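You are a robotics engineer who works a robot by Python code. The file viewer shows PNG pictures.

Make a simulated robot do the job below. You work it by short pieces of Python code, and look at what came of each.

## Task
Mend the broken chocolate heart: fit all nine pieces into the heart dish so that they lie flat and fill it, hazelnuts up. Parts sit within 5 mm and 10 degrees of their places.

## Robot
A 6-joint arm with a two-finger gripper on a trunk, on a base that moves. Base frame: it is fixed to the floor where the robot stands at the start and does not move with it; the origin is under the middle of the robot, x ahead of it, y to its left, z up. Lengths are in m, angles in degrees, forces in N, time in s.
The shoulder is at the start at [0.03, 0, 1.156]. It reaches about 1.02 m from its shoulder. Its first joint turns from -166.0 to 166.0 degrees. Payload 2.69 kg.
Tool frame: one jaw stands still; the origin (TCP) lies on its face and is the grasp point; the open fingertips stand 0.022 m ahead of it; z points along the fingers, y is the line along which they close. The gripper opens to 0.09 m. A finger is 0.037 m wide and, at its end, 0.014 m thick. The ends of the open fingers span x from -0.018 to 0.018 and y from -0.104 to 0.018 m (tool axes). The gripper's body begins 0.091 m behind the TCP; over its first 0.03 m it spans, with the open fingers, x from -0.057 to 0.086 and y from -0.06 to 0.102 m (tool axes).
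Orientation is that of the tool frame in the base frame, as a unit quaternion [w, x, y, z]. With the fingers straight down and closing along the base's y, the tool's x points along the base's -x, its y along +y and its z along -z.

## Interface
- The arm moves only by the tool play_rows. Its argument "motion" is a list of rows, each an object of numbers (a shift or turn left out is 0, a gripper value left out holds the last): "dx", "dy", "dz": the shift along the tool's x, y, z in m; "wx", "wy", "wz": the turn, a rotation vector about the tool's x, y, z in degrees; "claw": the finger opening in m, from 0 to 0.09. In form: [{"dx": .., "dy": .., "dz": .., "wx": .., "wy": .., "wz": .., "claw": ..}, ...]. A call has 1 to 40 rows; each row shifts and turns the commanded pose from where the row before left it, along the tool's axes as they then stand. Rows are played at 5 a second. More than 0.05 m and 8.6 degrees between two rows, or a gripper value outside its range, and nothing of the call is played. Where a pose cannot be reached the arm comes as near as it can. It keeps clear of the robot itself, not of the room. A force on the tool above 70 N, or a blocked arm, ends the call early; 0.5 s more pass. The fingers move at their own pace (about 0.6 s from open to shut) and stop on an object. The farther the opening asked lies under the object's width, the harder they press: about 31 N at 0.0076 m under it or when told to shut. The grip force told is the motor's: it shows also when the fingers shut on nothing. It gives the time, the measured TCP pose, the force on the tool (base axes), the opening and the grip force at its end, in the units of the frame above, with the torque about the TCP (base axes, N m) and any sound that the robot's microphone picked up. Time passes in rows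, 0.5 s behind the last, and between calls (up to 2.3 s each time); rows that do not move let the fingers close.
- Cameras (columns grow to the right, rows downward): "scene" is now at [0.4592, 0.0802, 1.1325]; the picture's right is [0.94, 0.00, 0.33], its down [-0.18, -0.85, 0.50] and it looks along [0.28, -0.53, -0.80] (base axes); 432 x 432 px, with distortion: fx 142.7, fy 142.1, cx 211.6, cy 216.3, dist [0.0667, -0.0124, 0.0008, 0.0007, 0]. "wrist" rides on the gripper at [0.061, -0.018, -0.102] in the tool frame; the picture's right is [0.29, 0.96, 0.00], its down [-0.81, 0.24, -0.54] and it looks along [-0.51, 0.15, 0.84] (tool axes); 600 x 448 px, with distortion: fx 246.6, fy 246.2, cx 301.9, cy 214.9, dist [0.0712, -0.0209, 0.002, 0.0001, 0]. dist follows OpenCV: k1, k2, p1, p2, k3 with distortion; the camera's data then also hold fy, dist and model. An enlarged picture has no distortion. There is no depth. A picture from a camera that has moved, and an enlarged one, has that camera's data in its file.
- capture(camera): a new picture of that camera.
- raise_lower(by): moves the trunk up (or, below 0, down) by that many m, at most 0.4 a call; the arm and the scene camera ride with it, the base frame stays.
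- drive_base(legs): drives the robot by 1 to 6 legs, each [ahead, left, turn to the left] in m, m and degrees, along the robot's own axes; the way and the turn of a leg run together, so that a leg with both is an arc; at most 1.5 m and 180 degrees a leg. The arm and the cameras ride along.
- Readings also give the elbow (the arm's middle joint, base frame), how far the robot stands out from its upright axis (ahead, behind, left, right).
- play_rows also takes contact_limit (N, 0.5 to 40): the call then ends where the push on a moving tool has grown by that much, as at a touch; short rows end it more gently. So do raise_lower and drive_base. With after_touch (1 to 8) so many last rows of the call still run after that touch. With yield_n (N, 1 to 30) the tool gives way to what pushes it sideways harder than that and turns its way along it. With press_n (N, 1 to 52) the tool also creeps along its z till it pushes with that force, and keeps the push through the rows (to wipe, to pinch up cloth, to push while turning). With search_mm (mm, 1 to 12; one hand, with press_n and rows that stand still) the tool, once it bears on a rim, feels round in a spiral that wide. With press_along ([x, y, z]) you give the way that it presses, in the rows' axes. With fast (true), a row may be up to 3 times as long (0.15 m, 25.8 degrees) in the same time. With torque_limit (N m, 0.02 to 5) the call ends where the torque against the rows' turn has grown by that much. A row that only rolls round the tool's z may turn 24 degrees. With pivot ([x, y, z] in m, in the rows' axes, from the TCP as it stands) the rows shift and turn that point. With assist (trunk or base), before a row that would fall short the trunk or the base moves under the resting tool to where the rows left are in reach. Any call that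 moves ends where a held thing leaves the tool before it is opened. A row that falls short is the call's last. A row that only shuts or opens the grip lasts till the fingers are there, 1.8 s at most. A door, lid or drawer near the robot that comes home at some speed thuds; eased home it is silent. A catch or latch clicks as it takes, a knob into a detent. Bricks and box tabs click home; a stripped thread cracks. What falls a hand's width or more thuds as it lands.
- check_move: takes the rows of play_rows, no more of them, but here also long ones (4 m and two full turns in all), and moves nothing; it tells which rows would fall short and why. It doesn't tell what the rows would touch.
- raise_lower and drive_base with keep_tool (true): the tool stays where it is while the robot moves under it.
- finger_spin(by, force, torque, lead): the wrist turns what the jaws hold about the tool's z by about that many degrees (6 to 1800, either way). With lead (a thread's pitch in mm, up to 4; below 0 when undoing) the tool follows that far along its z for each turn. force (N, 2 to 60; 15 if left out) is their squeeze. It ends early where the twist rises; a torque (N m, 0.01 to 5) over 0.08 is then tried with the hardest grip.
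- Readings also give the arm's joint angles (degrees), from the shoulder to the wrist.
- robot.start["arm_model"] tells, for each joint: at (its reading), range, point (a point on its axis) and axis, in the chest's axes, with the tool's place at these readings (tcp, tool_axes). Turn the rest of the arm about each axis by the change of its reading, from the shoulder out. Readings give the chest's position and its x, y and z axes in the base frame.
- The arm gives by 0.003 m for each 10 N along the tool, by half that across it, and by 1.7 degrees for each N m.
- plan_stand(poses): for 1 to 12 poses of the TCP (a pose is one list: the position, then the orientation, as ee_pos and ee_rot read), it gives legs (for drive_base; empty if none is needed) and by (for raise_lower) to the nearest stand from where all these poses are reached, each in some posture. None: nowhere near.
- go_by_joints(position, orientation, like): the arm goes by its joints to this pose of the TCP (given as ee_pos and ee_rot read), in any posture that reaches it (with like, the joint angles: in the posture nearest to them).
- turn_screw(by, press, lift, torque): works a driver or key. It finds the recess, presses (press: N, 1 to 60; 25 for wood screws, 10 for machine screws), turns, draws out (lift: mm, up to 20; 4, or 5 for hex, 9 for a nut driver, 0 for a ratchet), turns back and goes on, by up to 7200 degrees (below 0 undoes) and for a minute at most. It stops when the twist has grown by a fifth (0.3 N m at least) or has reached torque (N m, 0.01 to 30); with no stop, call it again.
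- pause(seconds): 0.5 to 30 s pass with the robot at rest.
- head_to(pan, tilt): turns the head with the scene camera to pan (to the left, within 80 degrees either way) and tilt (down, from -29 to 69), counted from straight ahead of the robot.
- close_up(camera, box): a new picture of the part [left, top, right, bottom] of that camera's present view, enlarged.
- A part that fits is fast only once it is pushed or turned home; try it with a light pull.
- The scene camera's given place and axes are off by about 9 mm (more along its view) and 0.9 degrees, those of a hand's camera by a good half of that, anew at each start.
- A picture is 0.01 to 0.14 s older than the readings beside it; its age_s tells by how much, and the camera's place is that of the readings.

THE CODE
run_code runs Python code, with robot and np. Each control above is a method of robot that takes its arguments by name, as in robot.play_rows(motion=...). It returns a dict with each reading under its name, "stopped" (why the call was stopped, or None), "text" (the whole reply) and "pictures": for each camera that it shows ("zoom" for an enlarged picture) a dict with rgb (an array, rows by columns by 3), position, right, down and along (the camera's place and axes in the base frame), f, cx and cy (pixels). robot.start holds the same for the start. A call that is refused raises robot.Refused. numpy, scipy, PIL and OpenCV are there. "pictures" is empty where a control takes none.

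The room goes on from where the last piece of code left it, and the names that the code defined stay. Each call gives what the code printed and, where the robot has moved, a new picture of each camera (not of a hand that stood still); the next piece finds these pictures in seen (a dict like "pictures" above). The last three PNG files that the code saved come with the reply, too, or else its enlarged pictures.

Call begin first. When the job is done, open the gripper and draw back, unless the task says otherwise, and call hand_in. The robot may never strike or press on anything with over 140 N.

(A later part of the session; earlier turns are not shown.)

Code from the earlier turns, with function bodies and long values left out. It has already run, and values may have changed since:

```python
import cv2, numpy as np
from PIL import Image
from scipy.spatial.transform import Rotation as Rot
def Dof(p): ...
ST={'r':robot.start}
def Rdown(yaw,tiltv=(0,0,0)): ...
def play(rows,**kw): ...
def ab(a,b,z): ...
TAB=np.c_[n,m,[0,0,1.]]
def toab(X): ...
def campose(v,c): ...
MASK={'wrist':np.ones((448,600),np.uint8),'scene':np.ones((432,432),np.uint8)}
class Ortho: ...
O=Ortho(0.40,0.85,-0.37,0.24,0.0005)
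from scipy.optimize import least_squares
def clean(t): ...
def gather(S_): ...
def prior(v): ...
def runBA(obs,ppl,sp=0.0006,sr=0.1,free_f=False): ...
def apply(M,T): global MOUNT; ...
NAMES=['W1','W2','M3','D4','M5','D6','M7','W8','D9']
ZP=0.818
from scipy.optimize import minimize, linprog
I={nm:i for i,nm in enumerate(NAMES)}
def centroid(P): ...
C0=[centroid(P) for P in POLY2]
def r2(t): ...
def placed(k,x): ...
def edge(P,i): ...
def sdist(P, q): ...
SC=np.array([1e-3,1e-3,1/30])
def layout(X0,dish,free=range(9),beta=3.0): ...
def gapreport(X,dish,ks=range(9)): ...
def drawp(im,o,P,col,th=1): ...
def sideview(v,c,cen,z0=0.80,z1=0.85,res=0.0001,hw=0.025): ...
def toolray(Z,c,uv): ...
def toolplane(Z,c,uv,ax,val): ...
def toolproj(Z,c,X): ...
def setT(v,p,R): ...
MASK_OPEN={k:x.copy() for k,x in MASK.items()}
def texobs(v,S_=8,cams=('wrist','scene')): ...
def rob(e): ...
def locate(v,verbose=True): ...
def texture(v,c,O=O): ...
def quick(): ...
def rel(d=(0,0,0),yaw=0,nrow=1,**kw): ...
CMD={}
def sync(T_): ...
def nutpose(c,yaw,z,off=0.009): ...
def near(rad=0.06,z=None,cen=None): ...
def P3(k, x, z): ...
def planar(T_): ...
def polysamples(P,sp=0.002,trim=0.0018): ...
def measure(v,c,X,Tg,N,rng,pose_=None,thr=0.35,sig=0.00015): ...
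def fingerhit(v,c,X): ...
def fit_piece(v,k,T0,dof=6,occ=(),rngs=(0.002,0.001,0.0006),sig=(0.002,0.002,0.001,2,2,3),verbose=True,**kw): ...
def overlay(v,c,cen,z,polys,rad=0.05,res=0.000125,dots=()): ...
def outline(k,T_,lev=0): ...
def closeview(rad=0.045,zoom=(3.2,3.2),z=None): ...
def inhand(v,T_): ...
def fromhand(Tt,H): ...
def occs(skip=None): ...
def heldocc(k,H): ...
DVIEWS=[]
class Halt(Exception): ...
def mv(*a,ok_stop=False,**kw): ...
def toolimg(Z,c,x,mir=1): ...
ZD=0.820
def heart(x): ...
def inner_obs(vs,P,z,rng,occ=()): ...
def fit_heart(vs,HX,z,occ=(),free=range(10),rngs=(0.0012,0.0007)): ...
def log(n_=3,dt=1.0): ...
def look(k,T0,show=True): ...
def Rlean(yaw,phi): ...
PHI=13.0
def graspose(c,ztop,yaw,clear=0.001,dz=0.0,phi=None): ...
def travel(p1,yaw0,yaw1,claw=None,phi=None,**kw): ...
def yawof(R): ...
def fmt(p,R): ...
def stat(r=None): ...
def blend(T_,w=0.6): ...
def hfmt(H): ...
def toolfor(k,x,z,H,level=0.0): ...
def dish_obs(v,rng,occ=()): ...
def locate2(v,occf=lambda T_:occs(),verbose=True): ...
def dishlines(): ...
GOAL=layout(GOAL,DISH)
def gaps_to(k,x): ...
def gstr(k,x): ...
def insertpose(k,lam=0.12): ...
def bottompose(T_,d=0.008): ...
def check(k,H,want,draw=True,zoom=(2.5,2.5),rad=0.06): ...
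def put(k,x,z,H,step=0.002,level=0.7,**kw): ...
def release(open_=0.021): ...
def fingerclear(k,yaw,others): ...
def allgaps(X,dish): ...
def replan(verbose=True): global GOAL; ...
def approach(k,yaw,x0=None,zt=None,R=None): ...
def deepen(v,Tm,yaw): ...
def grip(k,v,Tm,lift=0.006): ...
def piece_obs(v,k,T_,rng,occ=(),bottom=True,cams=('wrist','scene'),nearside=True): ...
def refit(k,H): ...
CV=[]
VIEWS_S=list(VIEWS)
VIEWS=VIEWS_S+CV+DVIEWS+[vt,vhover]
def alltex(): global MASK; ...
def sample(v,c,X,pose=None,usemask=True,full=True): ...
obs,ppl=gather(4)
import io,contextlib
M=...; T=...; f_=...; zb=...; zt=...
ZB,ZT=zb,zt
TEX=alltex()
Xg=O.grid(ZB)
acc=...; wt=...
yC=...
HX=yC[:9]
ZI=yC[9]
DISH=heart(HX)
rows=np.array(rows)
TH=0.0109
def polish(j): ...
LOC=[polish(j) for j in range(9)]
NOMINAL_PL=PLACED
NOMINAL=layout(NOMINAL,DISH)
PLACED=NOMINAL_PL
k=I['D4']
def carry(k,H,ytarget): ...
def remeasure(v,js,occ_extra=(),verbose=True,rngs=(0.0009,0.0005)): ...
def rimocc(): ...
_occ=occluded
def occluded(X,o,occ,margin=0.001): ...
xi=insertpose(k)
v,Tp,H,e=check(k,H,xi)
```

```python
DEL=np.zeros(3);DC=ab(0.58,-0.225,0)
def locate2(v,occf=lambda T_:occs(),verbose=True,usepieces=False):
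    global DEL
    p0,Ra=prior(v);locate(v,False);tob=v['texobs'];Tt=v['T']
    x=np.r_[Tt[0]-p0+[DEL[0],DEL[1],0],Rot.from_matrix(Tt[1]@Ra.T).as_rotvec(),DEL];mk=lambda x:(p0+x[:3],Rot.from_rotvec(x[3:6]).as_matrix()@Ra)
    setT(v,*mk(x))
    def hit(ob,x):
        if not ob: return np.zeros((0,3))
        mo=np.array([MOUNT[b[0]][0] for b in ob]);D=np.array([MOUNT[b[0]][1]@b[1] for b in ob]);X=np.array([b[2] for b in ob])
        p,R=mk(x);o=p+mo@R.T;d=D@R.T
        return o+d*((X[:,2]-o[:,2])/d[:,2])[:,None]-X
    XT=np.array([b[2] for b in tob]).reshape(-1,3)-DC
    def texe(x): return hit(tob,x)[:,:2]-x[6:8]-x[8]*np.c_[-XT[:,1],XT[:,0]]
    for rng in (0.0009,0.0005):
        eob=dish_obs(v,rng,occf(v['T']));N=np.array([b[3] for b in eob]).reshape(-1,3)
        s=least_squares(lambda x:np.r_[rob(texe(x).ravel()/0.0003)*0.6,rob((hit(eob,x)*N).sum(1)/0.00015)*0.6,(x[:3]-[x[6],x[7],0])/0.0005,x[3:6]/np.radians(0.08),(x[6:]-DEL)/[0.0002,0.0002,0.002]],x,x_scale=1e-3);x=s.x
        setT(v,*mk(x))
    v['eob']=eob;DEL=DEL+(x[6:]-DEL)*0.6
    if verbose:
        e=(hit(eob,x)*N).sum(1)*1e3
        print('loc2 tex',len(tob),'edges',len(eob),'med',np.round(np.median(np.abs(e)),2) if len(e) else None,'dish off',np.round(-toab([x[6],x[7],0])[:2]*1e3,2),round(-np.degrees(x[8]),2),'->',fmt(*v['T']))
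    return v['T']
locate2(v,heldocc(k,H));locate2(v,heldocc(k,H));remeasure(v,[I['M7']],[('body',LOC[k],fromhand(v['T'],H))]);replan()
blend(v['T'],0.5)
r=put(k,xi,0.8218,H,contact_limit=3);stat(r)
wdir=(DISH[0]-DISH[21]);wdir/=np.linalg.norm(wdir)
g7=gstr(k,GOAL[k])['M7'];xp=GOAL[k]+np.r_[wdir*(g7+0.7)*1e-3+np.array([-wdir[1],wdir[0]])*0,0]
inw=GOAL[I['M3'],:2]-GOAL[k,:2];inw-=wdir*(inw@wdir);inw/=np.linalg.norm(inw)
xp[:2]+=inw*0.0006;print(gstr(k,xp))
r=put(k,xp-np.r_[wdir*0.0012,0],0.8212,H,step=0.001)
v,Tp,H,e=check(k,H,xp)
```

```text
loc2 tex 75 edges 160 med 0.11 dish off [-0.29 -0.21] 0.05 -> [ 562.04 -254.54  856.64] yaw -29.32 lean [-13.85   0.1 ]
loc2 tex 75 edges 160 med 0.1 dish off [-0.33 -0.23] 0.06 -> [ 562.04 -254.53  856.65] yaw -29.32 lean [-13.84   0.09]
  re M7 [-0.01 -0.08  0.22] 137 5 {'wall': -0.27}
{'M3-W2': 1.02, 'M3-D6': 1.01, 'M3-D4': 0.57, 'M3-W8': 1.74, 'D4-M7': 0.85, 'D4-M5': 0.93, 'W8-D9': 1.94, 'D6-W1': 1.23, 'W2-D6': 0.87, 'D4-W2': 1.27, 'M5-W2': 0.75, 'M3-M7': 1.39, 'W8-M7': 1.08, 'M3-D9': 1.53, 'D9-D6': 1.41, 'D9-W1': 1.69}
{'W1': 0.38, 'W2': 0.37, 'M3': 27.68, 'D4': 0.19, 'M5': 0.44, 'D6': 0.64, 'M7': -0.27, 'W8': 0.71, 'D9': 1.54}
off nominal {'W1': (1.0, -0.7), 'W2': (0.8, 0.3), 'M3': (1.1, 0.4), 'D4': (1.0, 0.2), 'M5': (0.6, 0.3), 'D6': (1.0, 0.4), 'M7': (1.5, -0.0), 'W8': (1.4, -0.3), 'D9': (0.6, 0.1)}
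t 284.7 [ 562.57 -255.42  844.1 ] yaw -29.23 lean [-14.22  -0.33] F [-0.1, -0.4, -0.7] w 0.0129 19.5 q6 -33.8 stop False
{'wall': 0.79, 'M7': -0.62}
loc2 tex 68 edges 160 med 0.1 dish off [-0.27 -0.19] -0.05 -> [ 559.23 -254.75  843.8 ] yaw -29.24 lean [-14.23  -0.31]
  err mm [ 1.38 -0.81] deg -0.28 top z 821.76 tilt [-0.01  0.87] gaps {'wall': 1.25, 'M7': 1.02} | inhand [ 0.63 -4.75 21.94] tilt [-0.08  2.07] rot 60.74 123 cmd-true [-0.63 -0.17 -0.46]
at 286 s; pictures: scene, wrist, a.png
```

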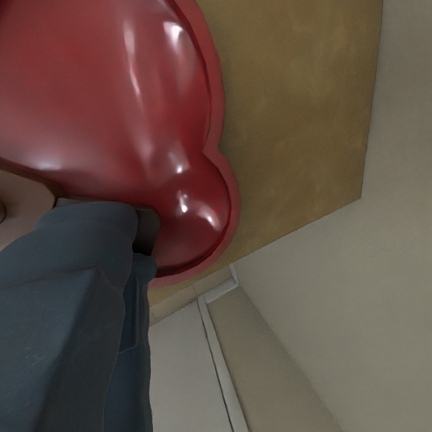

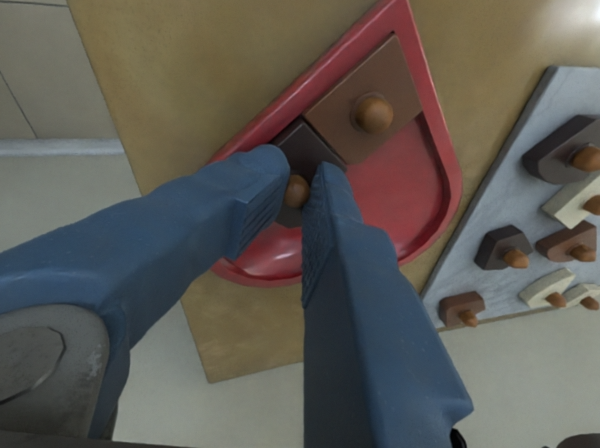

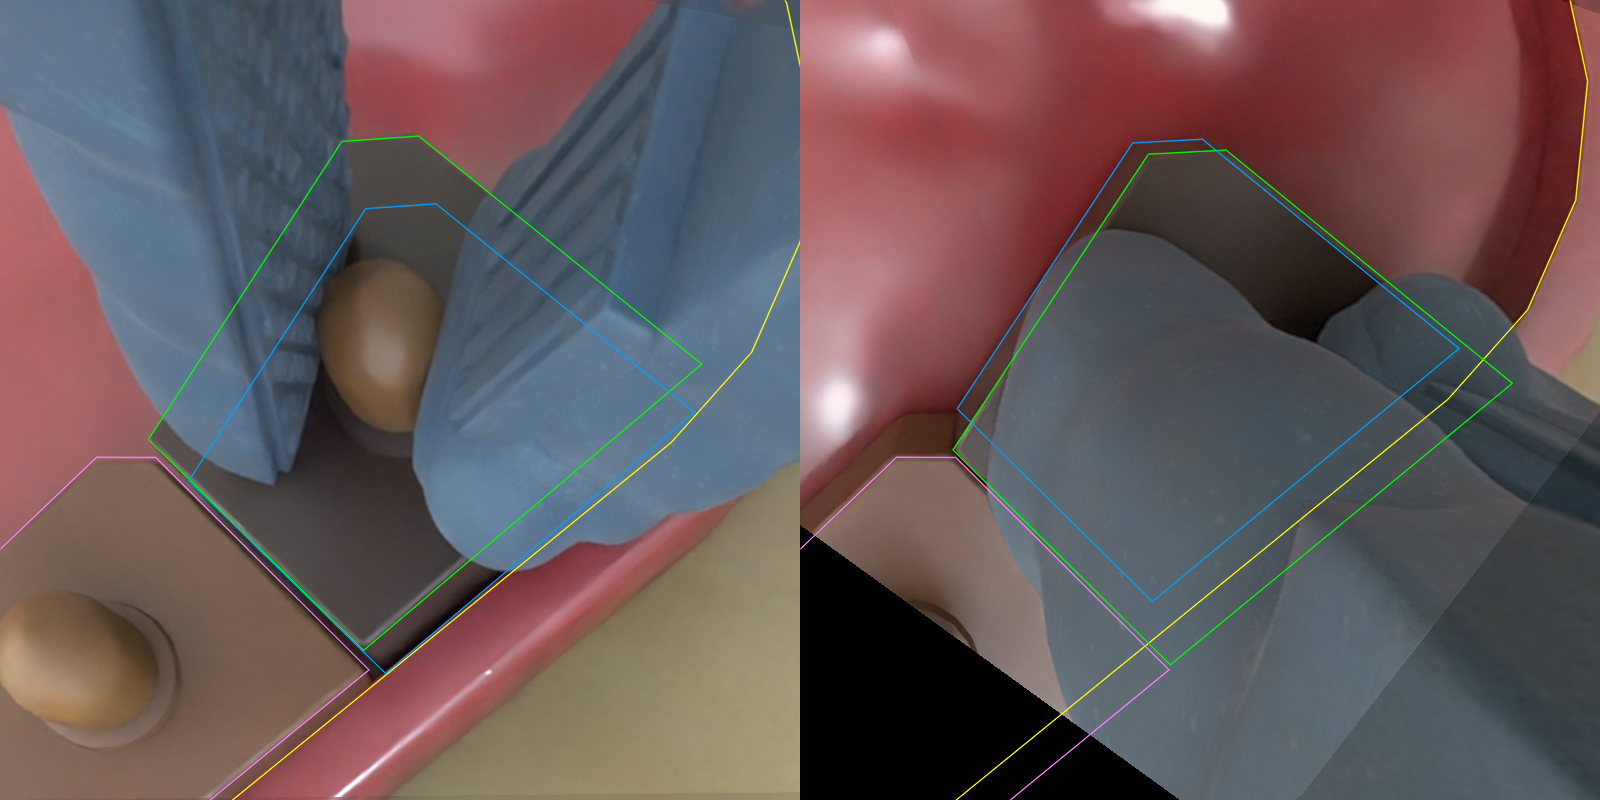

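```python
def servo(k,H,xt,v,z=0.8207,tol=0.0003,tolr=0.45,nmax=5,gain=0.85):
    for it in range(nmax):
        blend(v['T'],gain)
        r=put(k,xt,z,H,step=0.001,contact_limit=3,ok_stop=True)
        v,Tp,H,e=check(k,H,xt,draw=False,zoom=(2.2,2.2),rad=0.055);print('   F',ST['r']['ft_force'])
        if np.linalg.norm(e[:2])<tol and abs(np.degrees(e[2]))<tolr and Tp[0][2]<z+0.0008: break
    return v,Tp,H,e
def after(k,Tp,nb=()):
    PLACED[k]=P3(k,bottompose(Tp)-np.r_[toab(Rdown(yawof(CMD['R']))[:,1])[:2]*0.0004,0],ZD)
    v=closeview(0.07,(2.3,2.3),z=ZD);locate2(v);remeasure(v,[k]+[I[x] for x in nb],rngs=(0.001,0.0006))
    print(NAMES[k],'vs goal',np.round((planar(PLACED[k])[0]-GOAL[k]+[0,0,np.pi])%[1e9,1e9,2*np.pi]*0+((planar(PLACED[k])[0]-GOAL[k]))*[1e3,1e3,57.3],2))
    Image.fromarray(np.hstack([overlay(v,c,GOAL[k],ZD,dishlines()+[(outline(j,T_),(0,255,0)) for j,T_ in PLACED.items()],rad=0.056,res=0.00014) for c in MOUNT])).save('a.png');return v
v,Tp,H,e=servo(k,H,xp,v)
```

```text
loc2 tex 67 edges 154 med 0.1 dish off [-0.42 -0.3 ] 0.04 -> [ 558.01 -253.89  842.35] yaw -28.74 lean [-14.36  -0.24]
  err mm [0.19 0.21] deg 0.16 top z 820.29 tilt [-0.2   0.92] gaps {'wall': 1.01, 'M7': -0.68} | inhand [ 0.69 -4.63 21.96] tilt [0.17 2.21] rot 60.68 87 cmd-true [-0.09 -0.19  0.4 ]
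   F [-0.1, 0.4, -0.7]
at 287 s; pictures: scene, wrist, 675_zoom.png, 676_zoom.png
```

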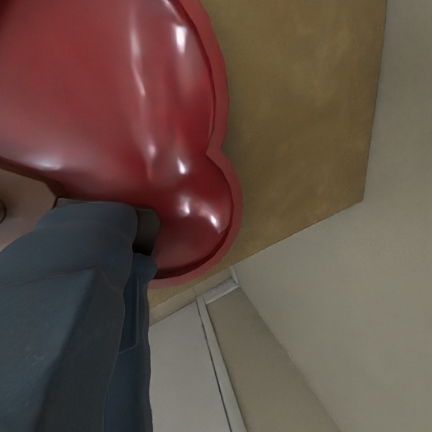

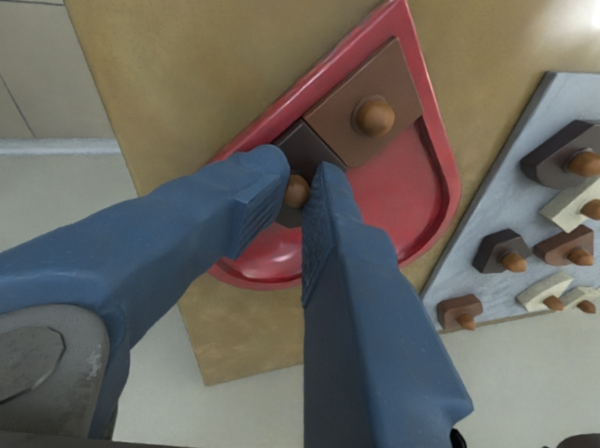

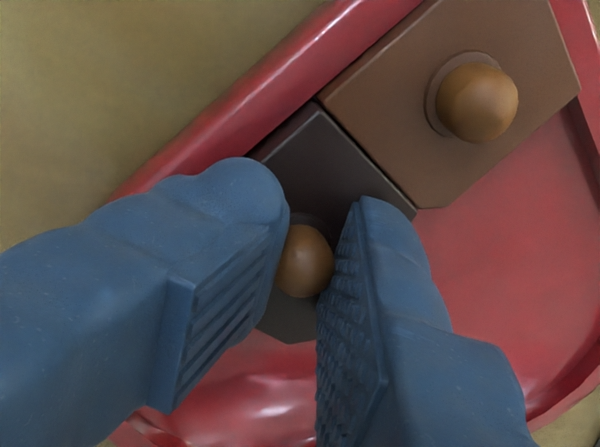

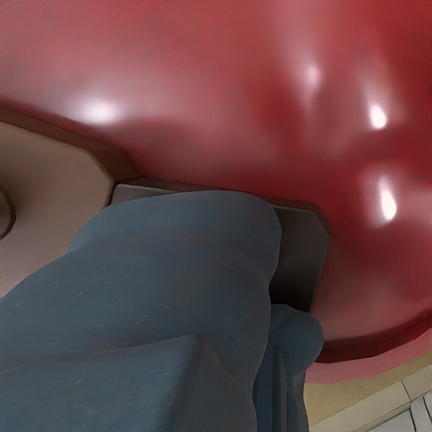

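```python
release()
x7=planar(PLACED[I['M7']])[0];PLACED[I['M7']]=P3(I['M7'],x7+np.r_[wdir*0.0007,0],ZD)
v=after(k,Tp,['M7']);replan()
```

```text
t 288.6 [ 557.2  -254.66  843.1 ] yaw -28.82 lean [-14.21   0.09] F [0.5, -0.3, -0.2] w 0.0212 0.1 q6 -34.2 stop False
loc2 tex 84 edges 183 med 0.09 dish off [-0.44 -0.36] 0.04 -> [ 558.11 -252.54  866.77] yaw -28.83 lean [-14.34  -0.02]
  re D4 [ 0.02 -0.96 -0.34] 110 5 {'wall': 0.21, 'M7': 0.99}
  re M7 [-0.11  0.48 -0.11] 158 5 {'wall': 0.01, 'D4': 1.38}
D4 vs goal [-0.41  0.45 -0.18]
{'M3-W2': 1.21, 'M3-D6': 1.03, 'M3-D4': 0.53, 'M3-W8': 1.59, 'D4-M7': 1.38, 'D4-M5': 1.12, 'W8-D9': 1.95, 'D6-W1': 1.17, 'W2-D6': 0.87, 'D4-W2': 1.56, 'M5-W2': 0.72, 'M3-M7': 1.82, 'W8-M7': 0.93, 'M3-D9': 1.5, 'D9-D6': 1.41, 'D9-W1': 1.63}
{'W1': 0.32, 'W2': 0.45, 'M3': 27.84, 'D4': 0.21, 'M5': 0.5, 'D6': 0.6, 'M7': 0.01, 'W8': 0.74, 'D9': 1.5}
off nominal {'W1': (1.1, -0.8), 'W2': (0.8, 0.0), 'M3': (0.9, 0.1), 'D4': (0.6, -0.0), 'M5': (0.4, 0.0), 'D6': (1.1, 0.2), 'M7': (0.9, -0.1), 'W8': (1.1, 0.0), 'D9': (0.5, -0.0)}
at 291 s; pictures: scene, wrist, a.png
```

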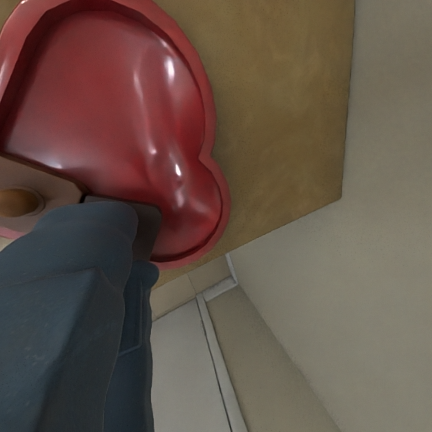

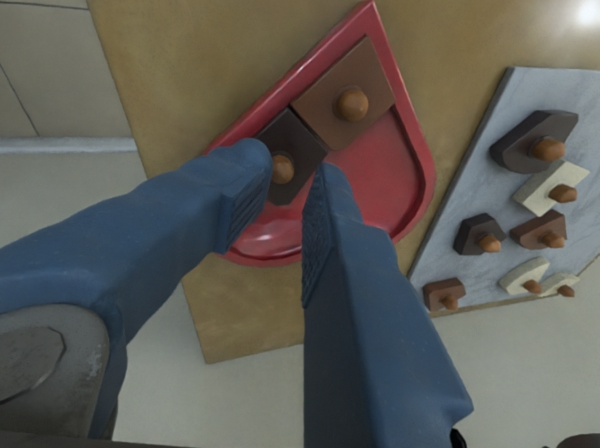

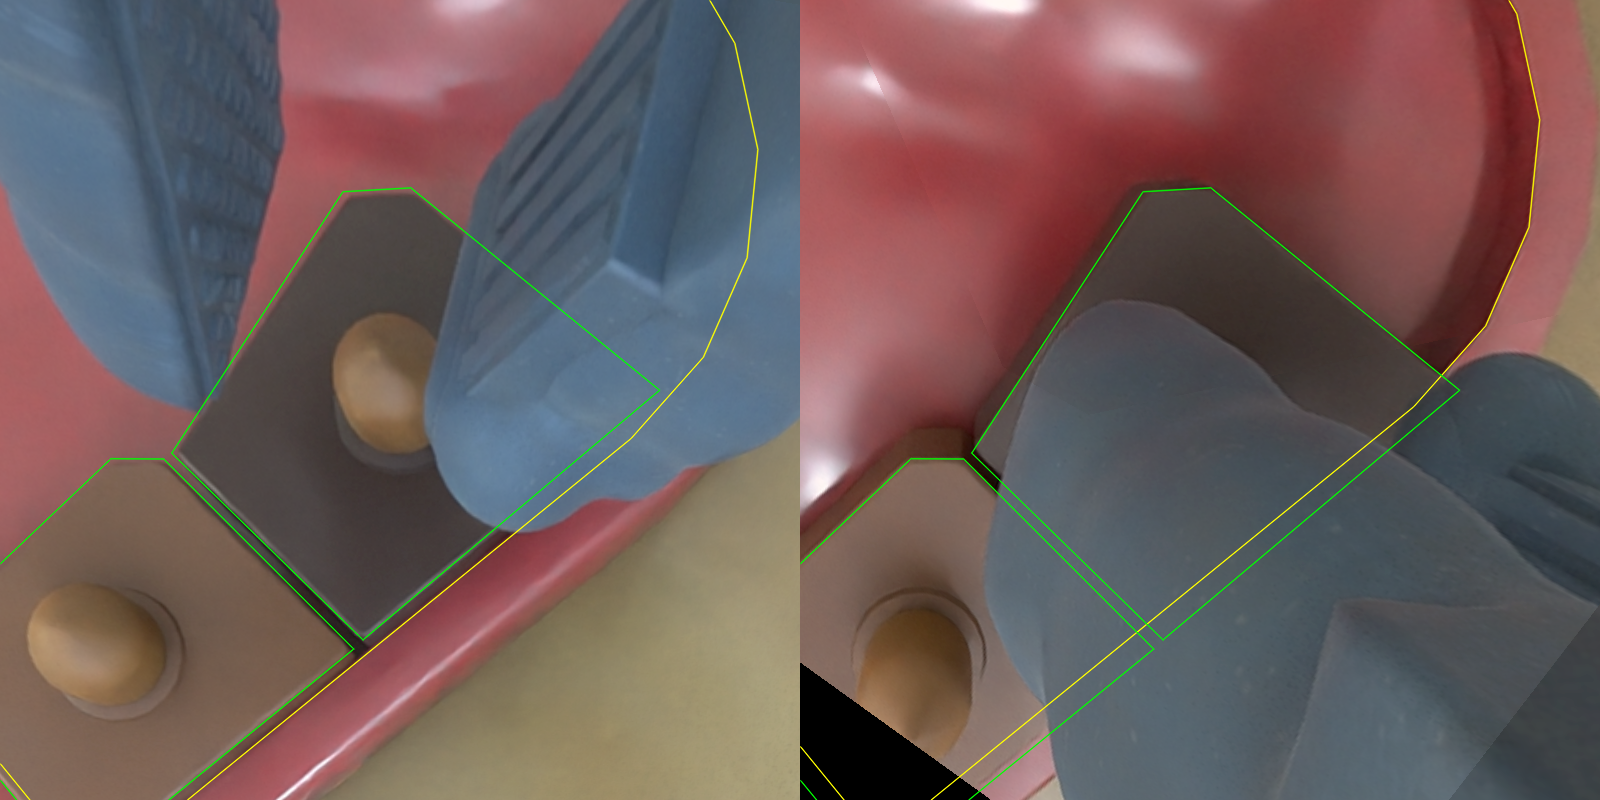

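```python
def approach(k,yaw,x0=None,zt=None):
    zt=ZP if zt is None else zt;x0=np.r_[C0[k],0] if x0 is None else x0
    pg,Rg=graspose(x0,zt,yaw,0.0012)
    p=CMD['p'].copy();p[2]=max(p[2],0.888);mv(p,step=0.01)
    travel(pg+[0,0,0.047],CMD['yaw'],yaw,claw=0.022,step=0.025)
    mv(pg+[0,0,0.021],step=0.006,contact_limit=5)
    v=closeview(0.045,z=zt);locate(v);blend(v['T'],0.6)
    Tm,ob=fit_piece(v,k,P3(k,x0,zt),dof=3,verbose=False,rngs=(0.0012,0.0007));x=planar(Tm)[0];print('seen vs map',np.round((x-x0)*[1e3,1e3,57.3],2),len(ob))
    pg,Rg=graspose(x,zt,yaw,0.0013)
    r=mv(pg+[0,0,0.0001],Rg,step=0.002,contact_limit=3,ok_stop=True);stat(r)
    v=quick();locate(v,False);Hh=inhand(v,Tm);print(hfmt(Hh),'F',ST['r']['ft_force'])
    d=v['T'][0][2]-Tm[0][2]
    if d>0.0231 and ST['r']['ft_force'][2]<1.5:
        mv(CMD['p']-[0,0,d-0.0225],step=0.0005,contact_limit=3,ok_stop=True);v=quick();locate(v,False);print(' deeper',hfmt(inhand(v,Tm)),ST['r']['ft_force'])
    return v,Tm
def grip(k,v,Tm,lift=0.007):
    r=play([dict(claw=c) for c in [0.0185,0.0152,0.012,0.0085]]+[dict(dx=0)]*2);stat(r)
    Rl=Rot.from_euler('x',-PHI,degrees=True).as_matrix();Hh=inhand(v,Tm);q=Rl@Hh[0];q[1]=-0.0048;q[2]-=0.0005;Hh=(Rl.T@q,Hh[1])
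    r=mv(CMD['p']+[0,0,lift],step=0.0015);stat(r)
    return refit(k,Hh)
k=I['M5'];YAW=0
v,Tm=approach(k,YAW);H=grip(k,v,Tm)
```

```text
loc n Counter({'wrist': 81, 'scene': 55}) med 0.16 d [-0.05 -0.25  0.54] [-0.04  0.    0.04] -> [655.11  33.24 861.26] yaw 0.30 lean [-12.93  -0.  ]
seen vs map [0.05 0.18 0.42] 139
t 299.9 [655.78  33.89 840.9 ] yaw -0.21 lean [-12.97   0.14] F [1.3, -0.5, 2.1] w 0.0206 0.0 q6 -29.8 stop False
inhand [-0.22 -6.26 22.92] tilt [ 0.04 -0.07] rot -14.07 F [1.7, 0.1, 1.5]
t 302.1 [655.17  34.25 840.8 ] yaw -0.21 lean [-13.21   0.14] F [0.1, 0.0, 1.3] w 0.013 17.1 q6 -29.9 stop False
t 303.4 [656.45  34.07 846.1 ] yaw -0.21 lean [-13.1    0.14] F [0.8, -0.2, -1.0] w 0.013 16.4 q6 -29.6 stop False
M5 n {('w', 1): 7, ('w', 2): 4, ('w', 5): 1, ('w', 7): 7, ('w', 6): 49, ('s', 2): 9, ('s', 3): 2, ('s', 0): 9, ('s', 1): 9, ('s', 7): 12} med 0.06 
   ab [657.59  28.77] th -4.72 z 824.48 tilt [-0.05  0.29] +- [0.08 0.11 0.17 0.58 0.54 0.17]
inhand [-0.2  -4.84 22.43] tilt [0.21 0.33] rot -19.27
at 304 s; pictures: scene, wrist, a.png
```

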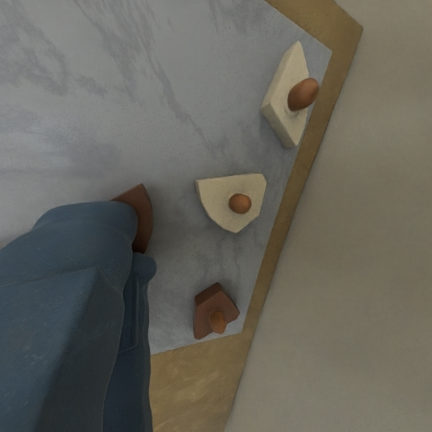

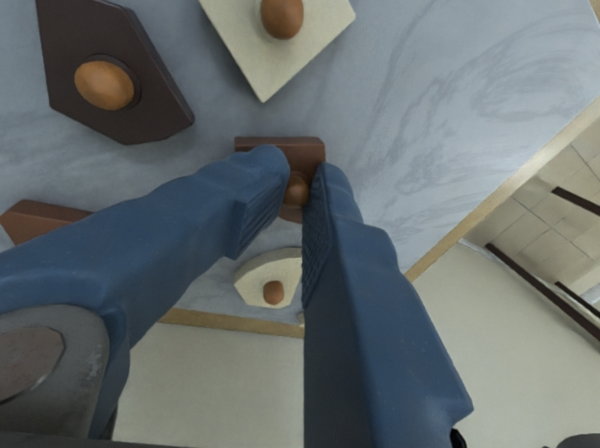

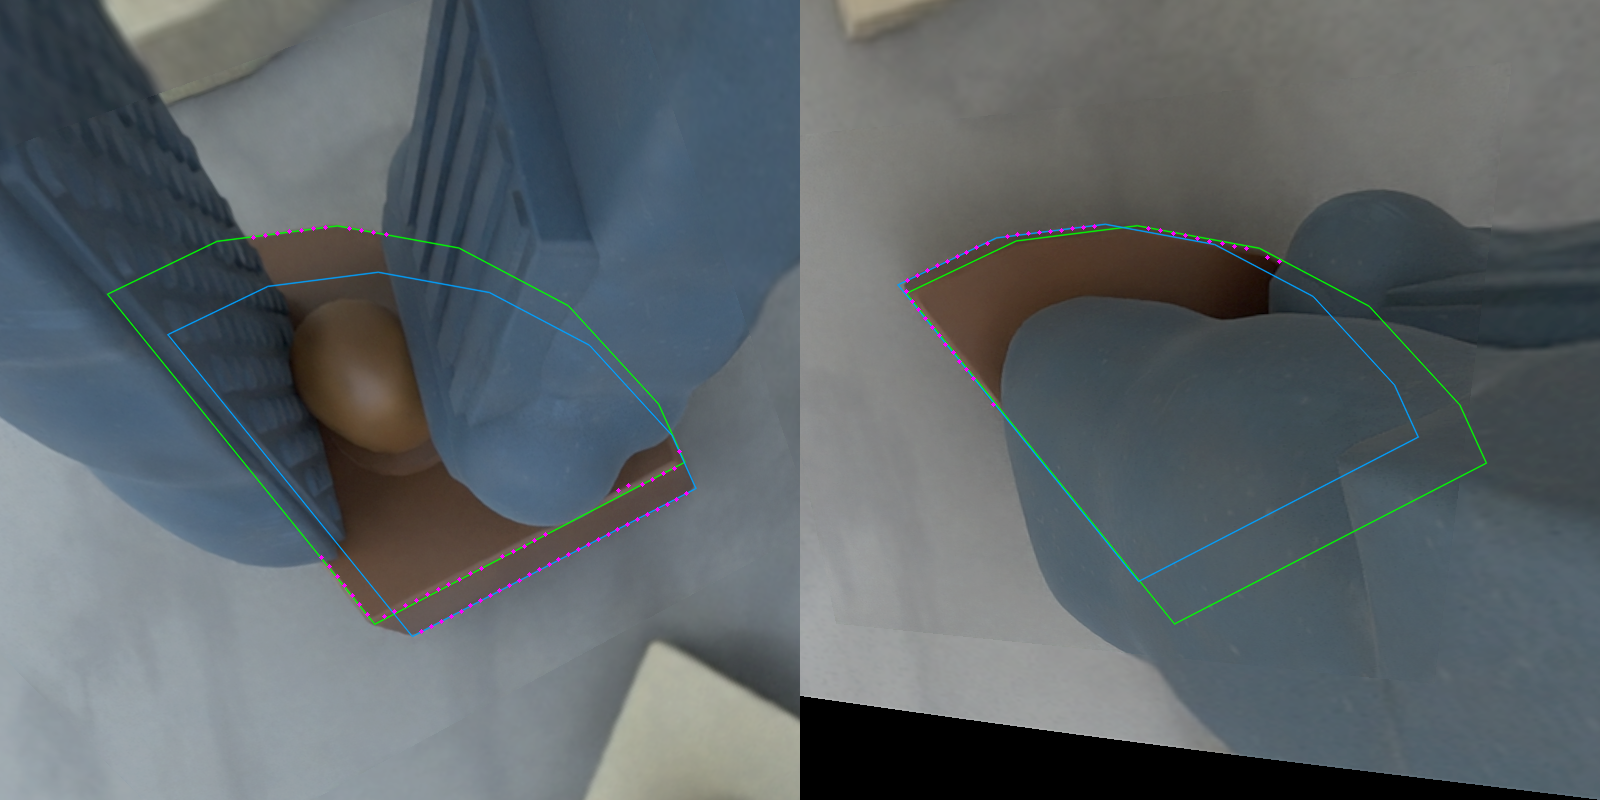

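```python
def hover(k,H,y,nb):
    xi=carry(k,H,y)
    v=closeview(0.07,(2.5,2.5),z=0.83);locate2(v,heldocc(k,H));blend(v['T'],0.5)
    remeasure(v,[I[x] for x in nb],[('body',LOC[k],fromhand(v['T'],H))]);replan(False);xi=insertpose(k);print('ins',np.round((xi-GOAL[k])/SC,2),gstr(k,xi),'goal',gstr(k,GOAL[k]),'finger clear',fingerclear(k,CMD['yaw'],list(PLACED)))
    r=put(k,xi,0.835,H,step=0.004,contact_limit=3)
    v,Tp,H,e=check(k,H,xi);return xi,v,Tp,H,e
xi,v,Tp,H,e=hover(k,H,-67,['D4','M7'])
```

```text
t 309.4 [ 598.8  -285.64  882.2 ] yaw -66.93 lean [-12.93   0.01] F [0.4, -0.1, -0.4] w 0.013 16.2 q6 4.7 stop False
loc2 tex 116 edges 91 med 0.13 dish off [-0.19 -0.32] 0.11 -> [ 599.86 -286.25  882.33] yaw -66.87 lean [-12.86  -0.06]
  re D4 [-0.49 -0.37 -0.51] 79 4 {'wall': -0.62, 'M7': 1.45}
ins [0.64 0.81 0.17] {'wall': 1.3, 'D4': 1.19} goal {'wall': 0.53, 'D4': 1.05} finger clear (np.float64(21.59034196885506), 'D4')
loc2 tex 83 edges 72 med 0.08 dish off [-0.21 -0.37] 0.1 -> [ 597.91 -284.98  857.41] yaw -67.39 lean [-13.36  -0.  ]
  err mm [-1.44  0.51] deg -0.67 top z 834.68 tilt [0.34 0.22] gaps {'wall': 1.08, 'D4': -0.58} | inhand [-0.27 -5.08 22.69] tilt [-0.03  0.76] rot -19.84 114 cmd-true [ 1.32 -0.74  0.04]
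at 312 s; pictures: scene, wrist, a.png
```

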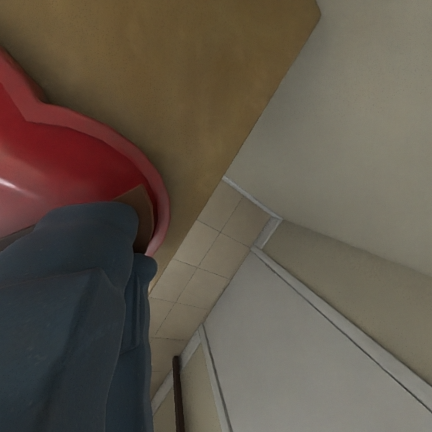

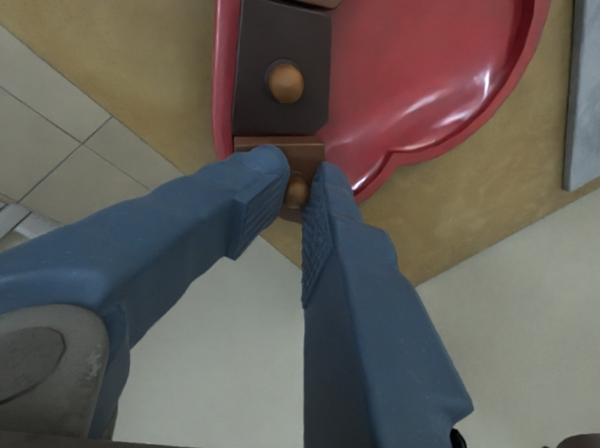

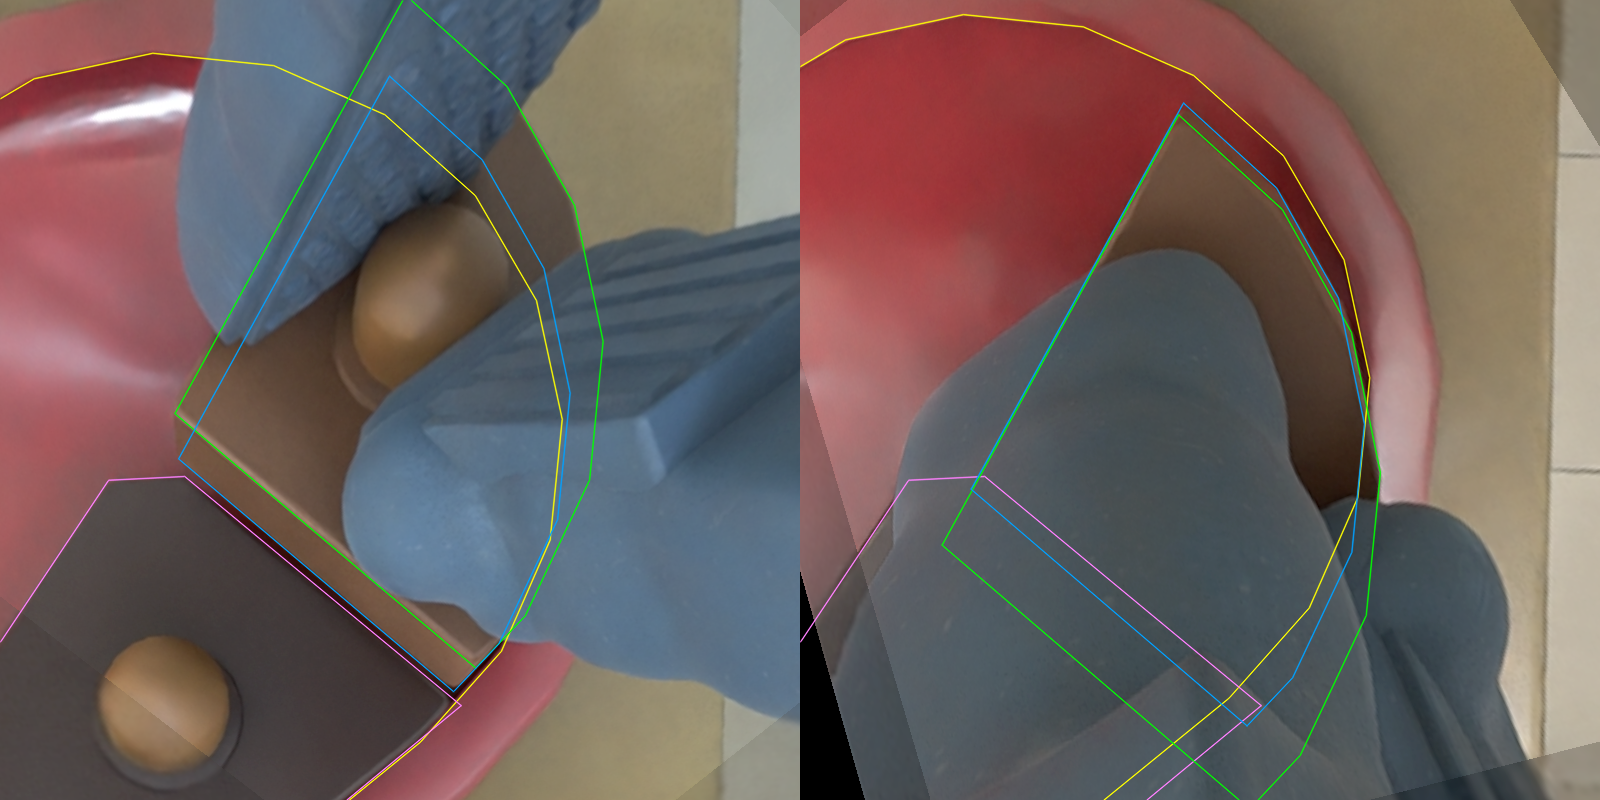

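```python
def insertpose(k,lam=0.015):
    f=lambda y:np.log(np.exp(-3e3*np.concatenate(list(gaps_to(k,GOAL[k]+y*SC).values()))).sum()+np.exp(-3*2.2))/3+lam*(y[0]**2+y[1]**2+3*y[2]**2)
    return GOAL[k]+minimize(f,np.zeros(3),method='Nelder-Mead',options=dict(initial_simplex=np.vstack([np.zeros(3),np.eye(3)*0.7]))).x*SC
_pobs=piece_obs
def piece_obs(v,k,T_,rng,occ=(),**kw):
    ob=_pobs(v,k,T_,rng,occ,**kw)
    if T_[0][2]>0.8235 or toab(T_[0])[1]>-0.12 or not ob: return ob
    # in the dish: drop points whose sight line passes close to another edge (rim or neighbour)
    keep=[]
    o=np.array([b[0] for b in ob]);X=T_[0]+np.array([b[2] for b in ob])@T_[1].T
    at=lambda z:toab(X+(o-X)*((z-X[:,2])/(o[:,2]-X[:,2]))[:,None])[:,:2]
    bad=np.abs(sdist(DISH,at(ZI)))<0.0016
    if NAMES[k][0]=='W': bad[:]=False
    for j,Tj in PLACED.items():
        if j!=k and NAMES[k][0]!='W': bad|=np.abs(sdist(placed(j,planar(Tj)[0]),at(ZD)))<(0.0022 if NAMES[k][0]=='D' else 0.0009)
    return [b for b,x in zip(ob,bad) if not x]
remeasure(v,[I['D4']],[('body',LOC[k],fromhand(v['T'],H))]);replan(False)
xi=insertpose(k);print('ins',np.round((xi-GOAL[k])/SC,2),gstr(k,xi),'goal',gstr(k,GOAL[k]))
blend(v['T'],0.6);r=put(k,xi,0.8345,H,step=0.002,contact_limit=3)
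v,Tp,H,e=check(k,H,xi)
```

```text
re D4 [-0.04  0.03 -0.26] 65 3 {'wall': -0.74, 'M7': 1.42}
ins [1.2  1.32 0.54] {'wall': 1.24, 'D4': 1.11} goal {'wall': 0.54, 'D4': 1.06}
loc2 tex 89 edges 74 med 0.06 dish off [-0.2 -0.4] 0.13 -> [ 599.5  -284.34  856.7 ] yaw -66.41 lean [-13.33   0.08]
  err mm [-0.3   0.61] deg -0.21 top z 833.95 tilt [0.63 0.19] gaps {'wall': 1.69, 'D4': 0.54} | inhand [-0.28 -5.02 22.72] tilt [-0.16  0.95] rot -19.82 115 cmd-true [ 0.19 -0.6   0.54]
at 313 s; pictures: scene, wrist, a.png
```

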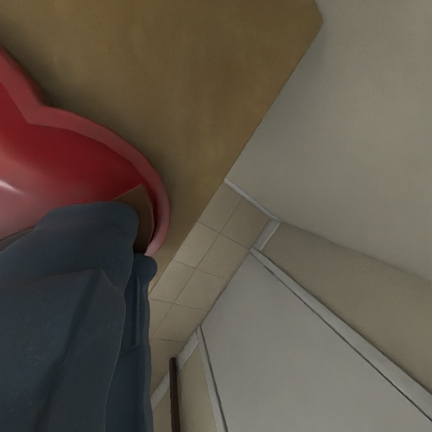

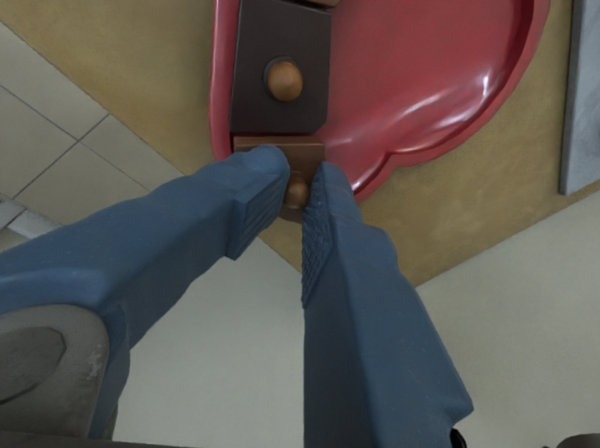

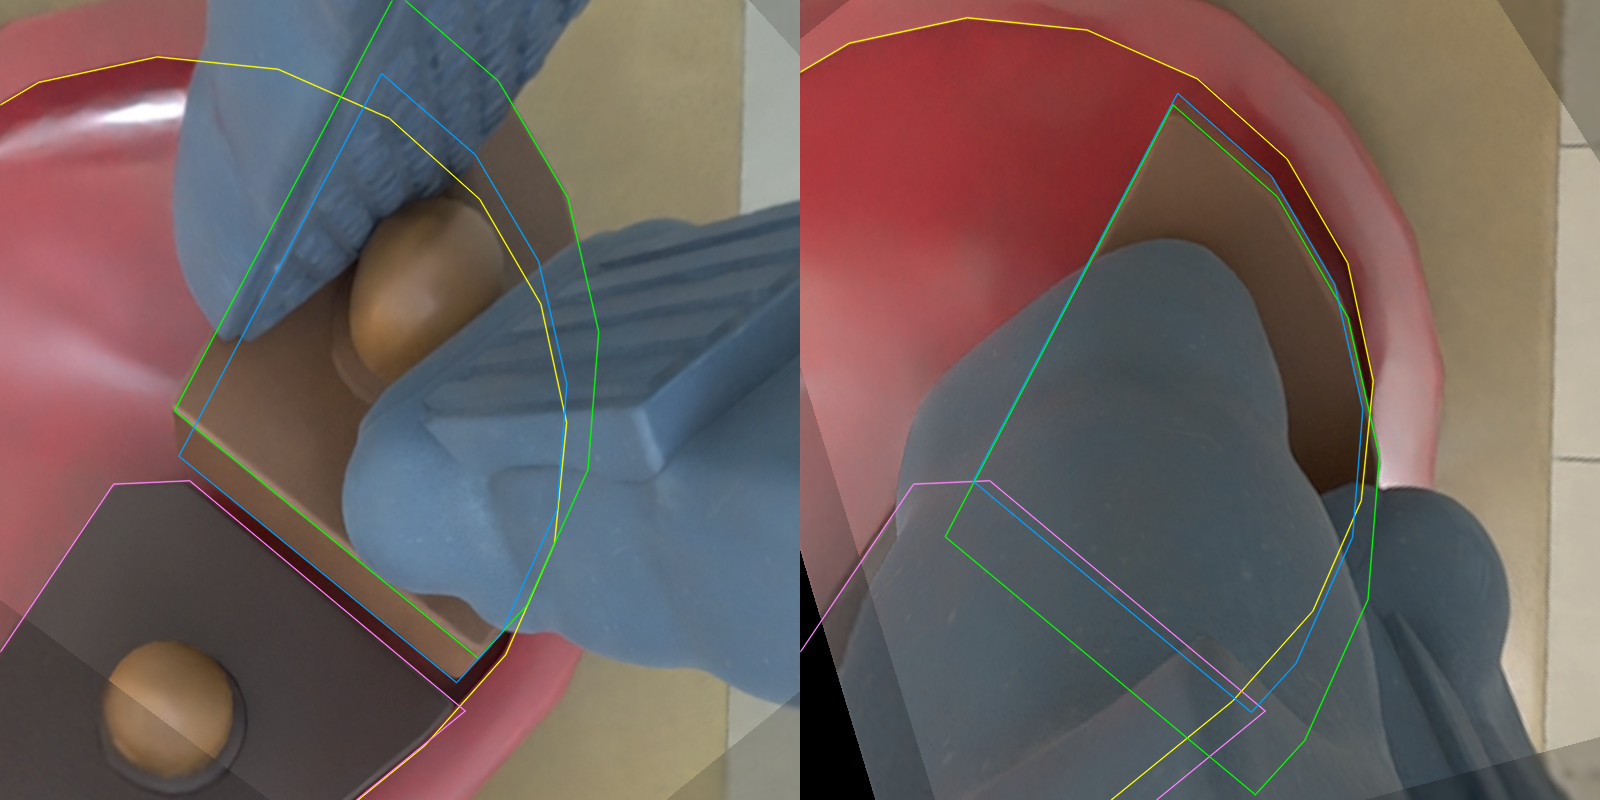

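```python
blend(v['T'],0.7)
r=put(k,xi,0.8215,H,step=0.0015,contact_limit=2.5,ok_stop=True);stat(r)
v,Tp,H,e=check(k,H,xi)
```

```text
t 315.8 [ 600.17 -284.97  842.8 ] yaw -65.78 lean [-13.73  -0.29] F [-0.1, 0.6, -1.2] w 0.013 16.6 q6 0.3 stop False
loc2 tex 77 edges 70 med 0.06 dish off [-0.16 -0.34] 0.08 -> [ 599.94 -284.74  843.55] yaw -65.90 lean [-13.74  -0.23]
  err mm [0.41 0.27] deg 0.1 top z 820.68 tilt [0.44 0.04] gaps {'wall': 1.0, 'D4': 1.23} | inhand [-0.24 -4.97 22.81] tilt [-0.47  1.1 ] rot -20.02 70 cmd-true [-0.36 -0.23  0.72]
at 316 s; pictures: scene, wrist, a.png
```

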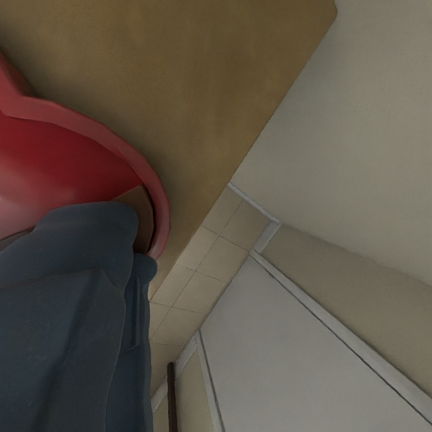

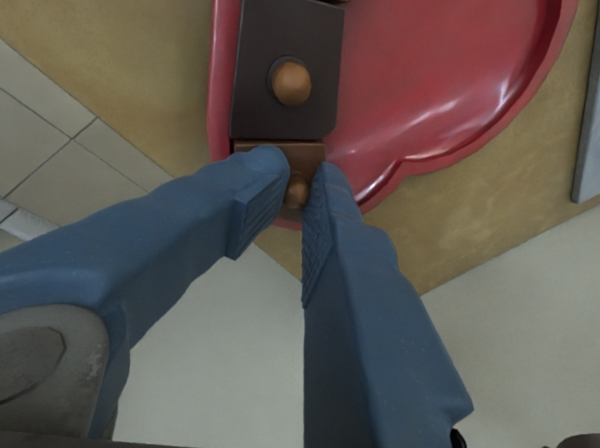

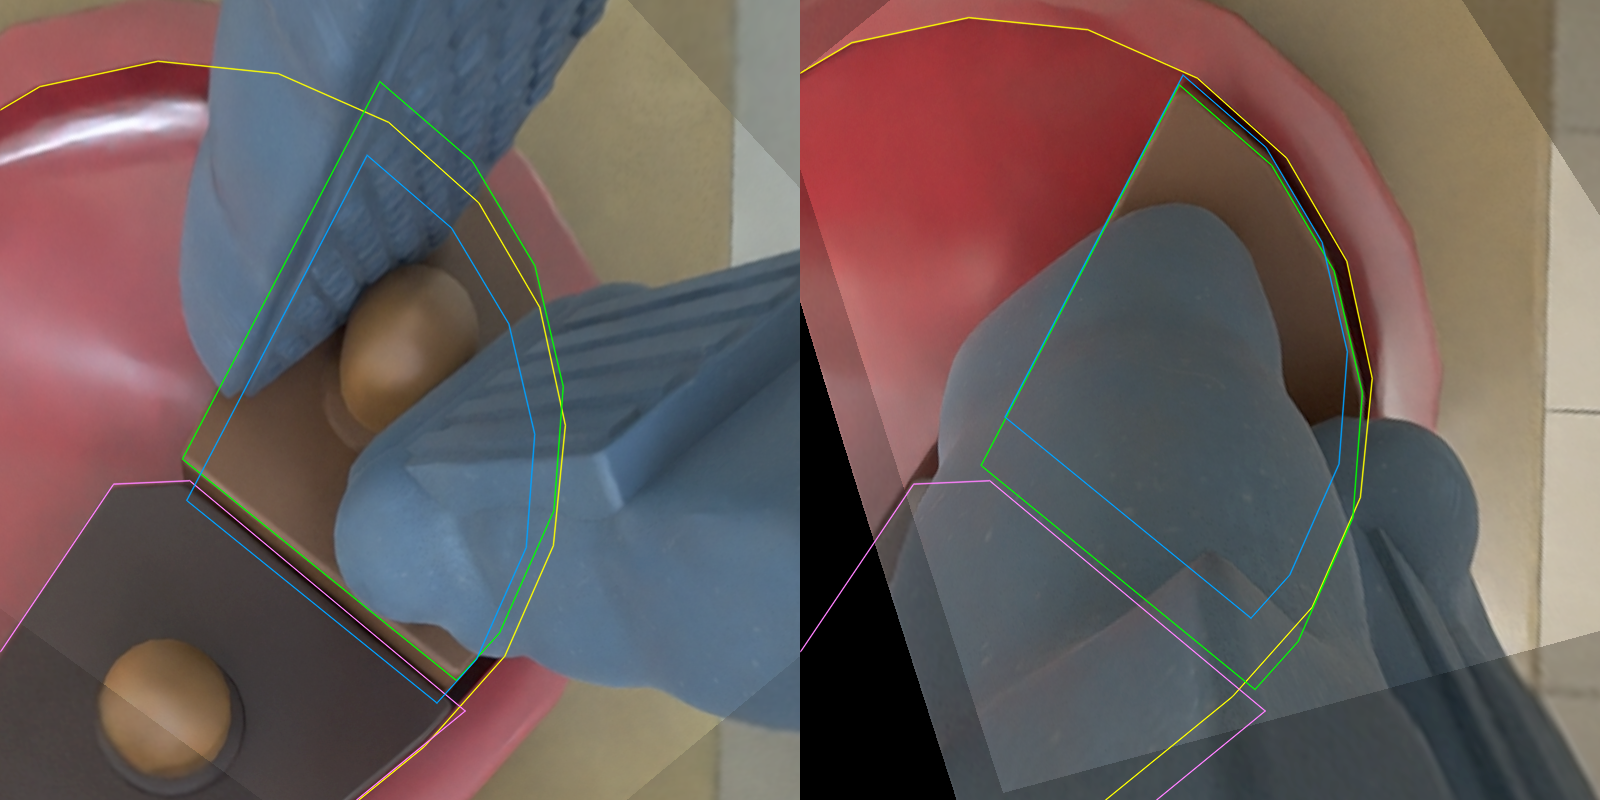

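```python
def ydir(): return toab(Rdown(yawof(CMD['R']))[:,1])[:2]
xt=GOAL[k]+np.r_[ydir()*0.0006,0];print(gstr(k,xt))
v,Tp,H,e=servo(k,H,xt,v,tol=0.00035)
release();v=after(k,Tp,['D4']);replan()
```

```text
{'wall': 1.01, 'D4': 1.18}
loc2 tex 75 edges 69 med 0.05 dish off [-0.14 -0.38] 0.1 -> [ 598.51 -285.37  843.65] yaw -66.86 lean [-13.66  -0.07]
  err mm [-0.41  0.69] deg 0.1 top z 820.88 tilt [0.5  0.03] gaps {'wall': 1.35, 'D4': 0.47} | inhand [-0.23 -4.94 22.72] tilt [-0.35  1.07] rot -20.10 62 cmd-true [ 0.31 -0.62 -0.08]
   F [-0.6, 0.1, 0.8]
loc2 tex 73 edges 69 med 0.1 dish off [-0.18 -0.36] 0.11 -> [ 598.02 -285.83  843.51] yaw -67.39 lean [-14.08  -0.54]
  err mm [-0.73  0.2 ] deg -0.5 top z 820.63 tilt [-0.08  0.21] gaps {'wall': 0.93, 'D4': 0.25} | inhand [-0.15 -5.06 22.79] tilt [-0.33  1.14] rot -20.17 36 cmd-true [ 0.8  -0.2  -0.03]
   F [0.4, -0.5, -1.1]
loc2 tex 73 edges 69 med 0.09 dish off [-0.22 -0.36] 0.12 -> [ 598.91 -285.72  843.72] yaw -66.87 lean [-13.61   0.08]
  err mm [-0.12  0.43] deg 0.1 top z 820.95 tilt [0.63 0.05] gaps {'wall': 1.35, 'D4': 0.86} | inhand [-0.17 -4.95 22.72] tilt [-0.26  1.14] rot -20.08 55 cmd-true [ 0.03 -0.32 -0.16]
   F [0.3, 0.2, 0.3]
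loc2 tex 73 edges 69 med 0.1 dish off [-0.19 -0.32] 0.1 -> [ 598.92 -286.94  844.05] yaw -66.89 lean [-14.03  -0.38]
  err mm [ 0.2  -0.88] deg 0.11 top z 821.21 tilt [0.15 0.19] gaps {'wall': 0.19, 'D4': 1.94} | inhand [-0.18 -4.97 22.75] tilt [-0.33  1.27] rot -20.07 56 cmd-true [-0.06  0.84 -0.56]
   F [0.2, -0.2, 0.8]
loc2 tex 71 edges 69 med 0.06 dish off [-0.15 -0.3 ] 0.09 -> [ 599.08 -285.82  843.17] yaw -66.88 lean [-14.04  -0.36]
  err mm [0.36 0.3 ] deg 0.07 top z 820.42 tilt [0.29 0.21] gaps {'wall': 0.99, 'D4': 1.29} | inhand [-0.15 -4.92 22.66] tilt [-0.36  1.4 ] rot -20.12 58 cmd-true [-0.23 -0.27  0.35]
   F [0.7, -0.2, -0.5]
t 324.2 [ 598.93 -284.57  843.5 ] yaw -66.77 lean [-13.38  -0.26] F [0.3, 0.3, 0.6] w 0.0209 0.1 q6 1.4 stop False
loc2 tex 102 edges 75 med 0.06 dish off [-0.2  -0.37] 0.13 -> [ 600.18 -283.61  866.79] yaw -66.82 lean [-13.47  -0.17]
  re M5 [-0.49  0.12 -0.34] 49 3 {'wall': 1.04, 'D4': 0.58}
  re D4 [-0.2   0.58 -0.06] 39 2 {'wall': -0.47, 'M7': 0.85, 'M5': 1.14}
M5 vs goal [ 0.02  0.55 -0.27]
{'M3-W2': 1.35, 'M3-D6': 1.06, 'M3-D4': 0.54, 'M3-W8': 1.7, 'D4-M7': 0.85, 'D4-M5': 1.14, 'W8-D9': 1.93, 'D6-W1': 1.26, 'W2-D6': 0.62, 'D4-W2': 2.52, 'M5-W2': 0.62, 'M3-M7': 1.68, 'W8-M7': 0.95, 'M3-D9': 1.64, 'D9-D6': 1.48, 'D9-W1': 1.65}
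{'W1': 0.35, 'W2': 0.38, 'M3': 28.15, 'D4': -0.47, 'M5': 1.04, 'D6': 0.56, 'M7': 0.01, 'W8': 0.76, 'D9': 1.51}
off nominal {'W1': (1.3, -1.1), 'W2': (0.8, -1.0), 'M3': (1.1, -0.7), 'D4': (0.9, -0.8), 'M5': (0.4, -1.0), 'D6': (1.2, -0.4), 'M7': (0.9, -0.1), 'W8': (1.1, -0.1), 'D9': (0.6, -0.1)}
at 327 s; pictures: scene, wrist, a.png
```

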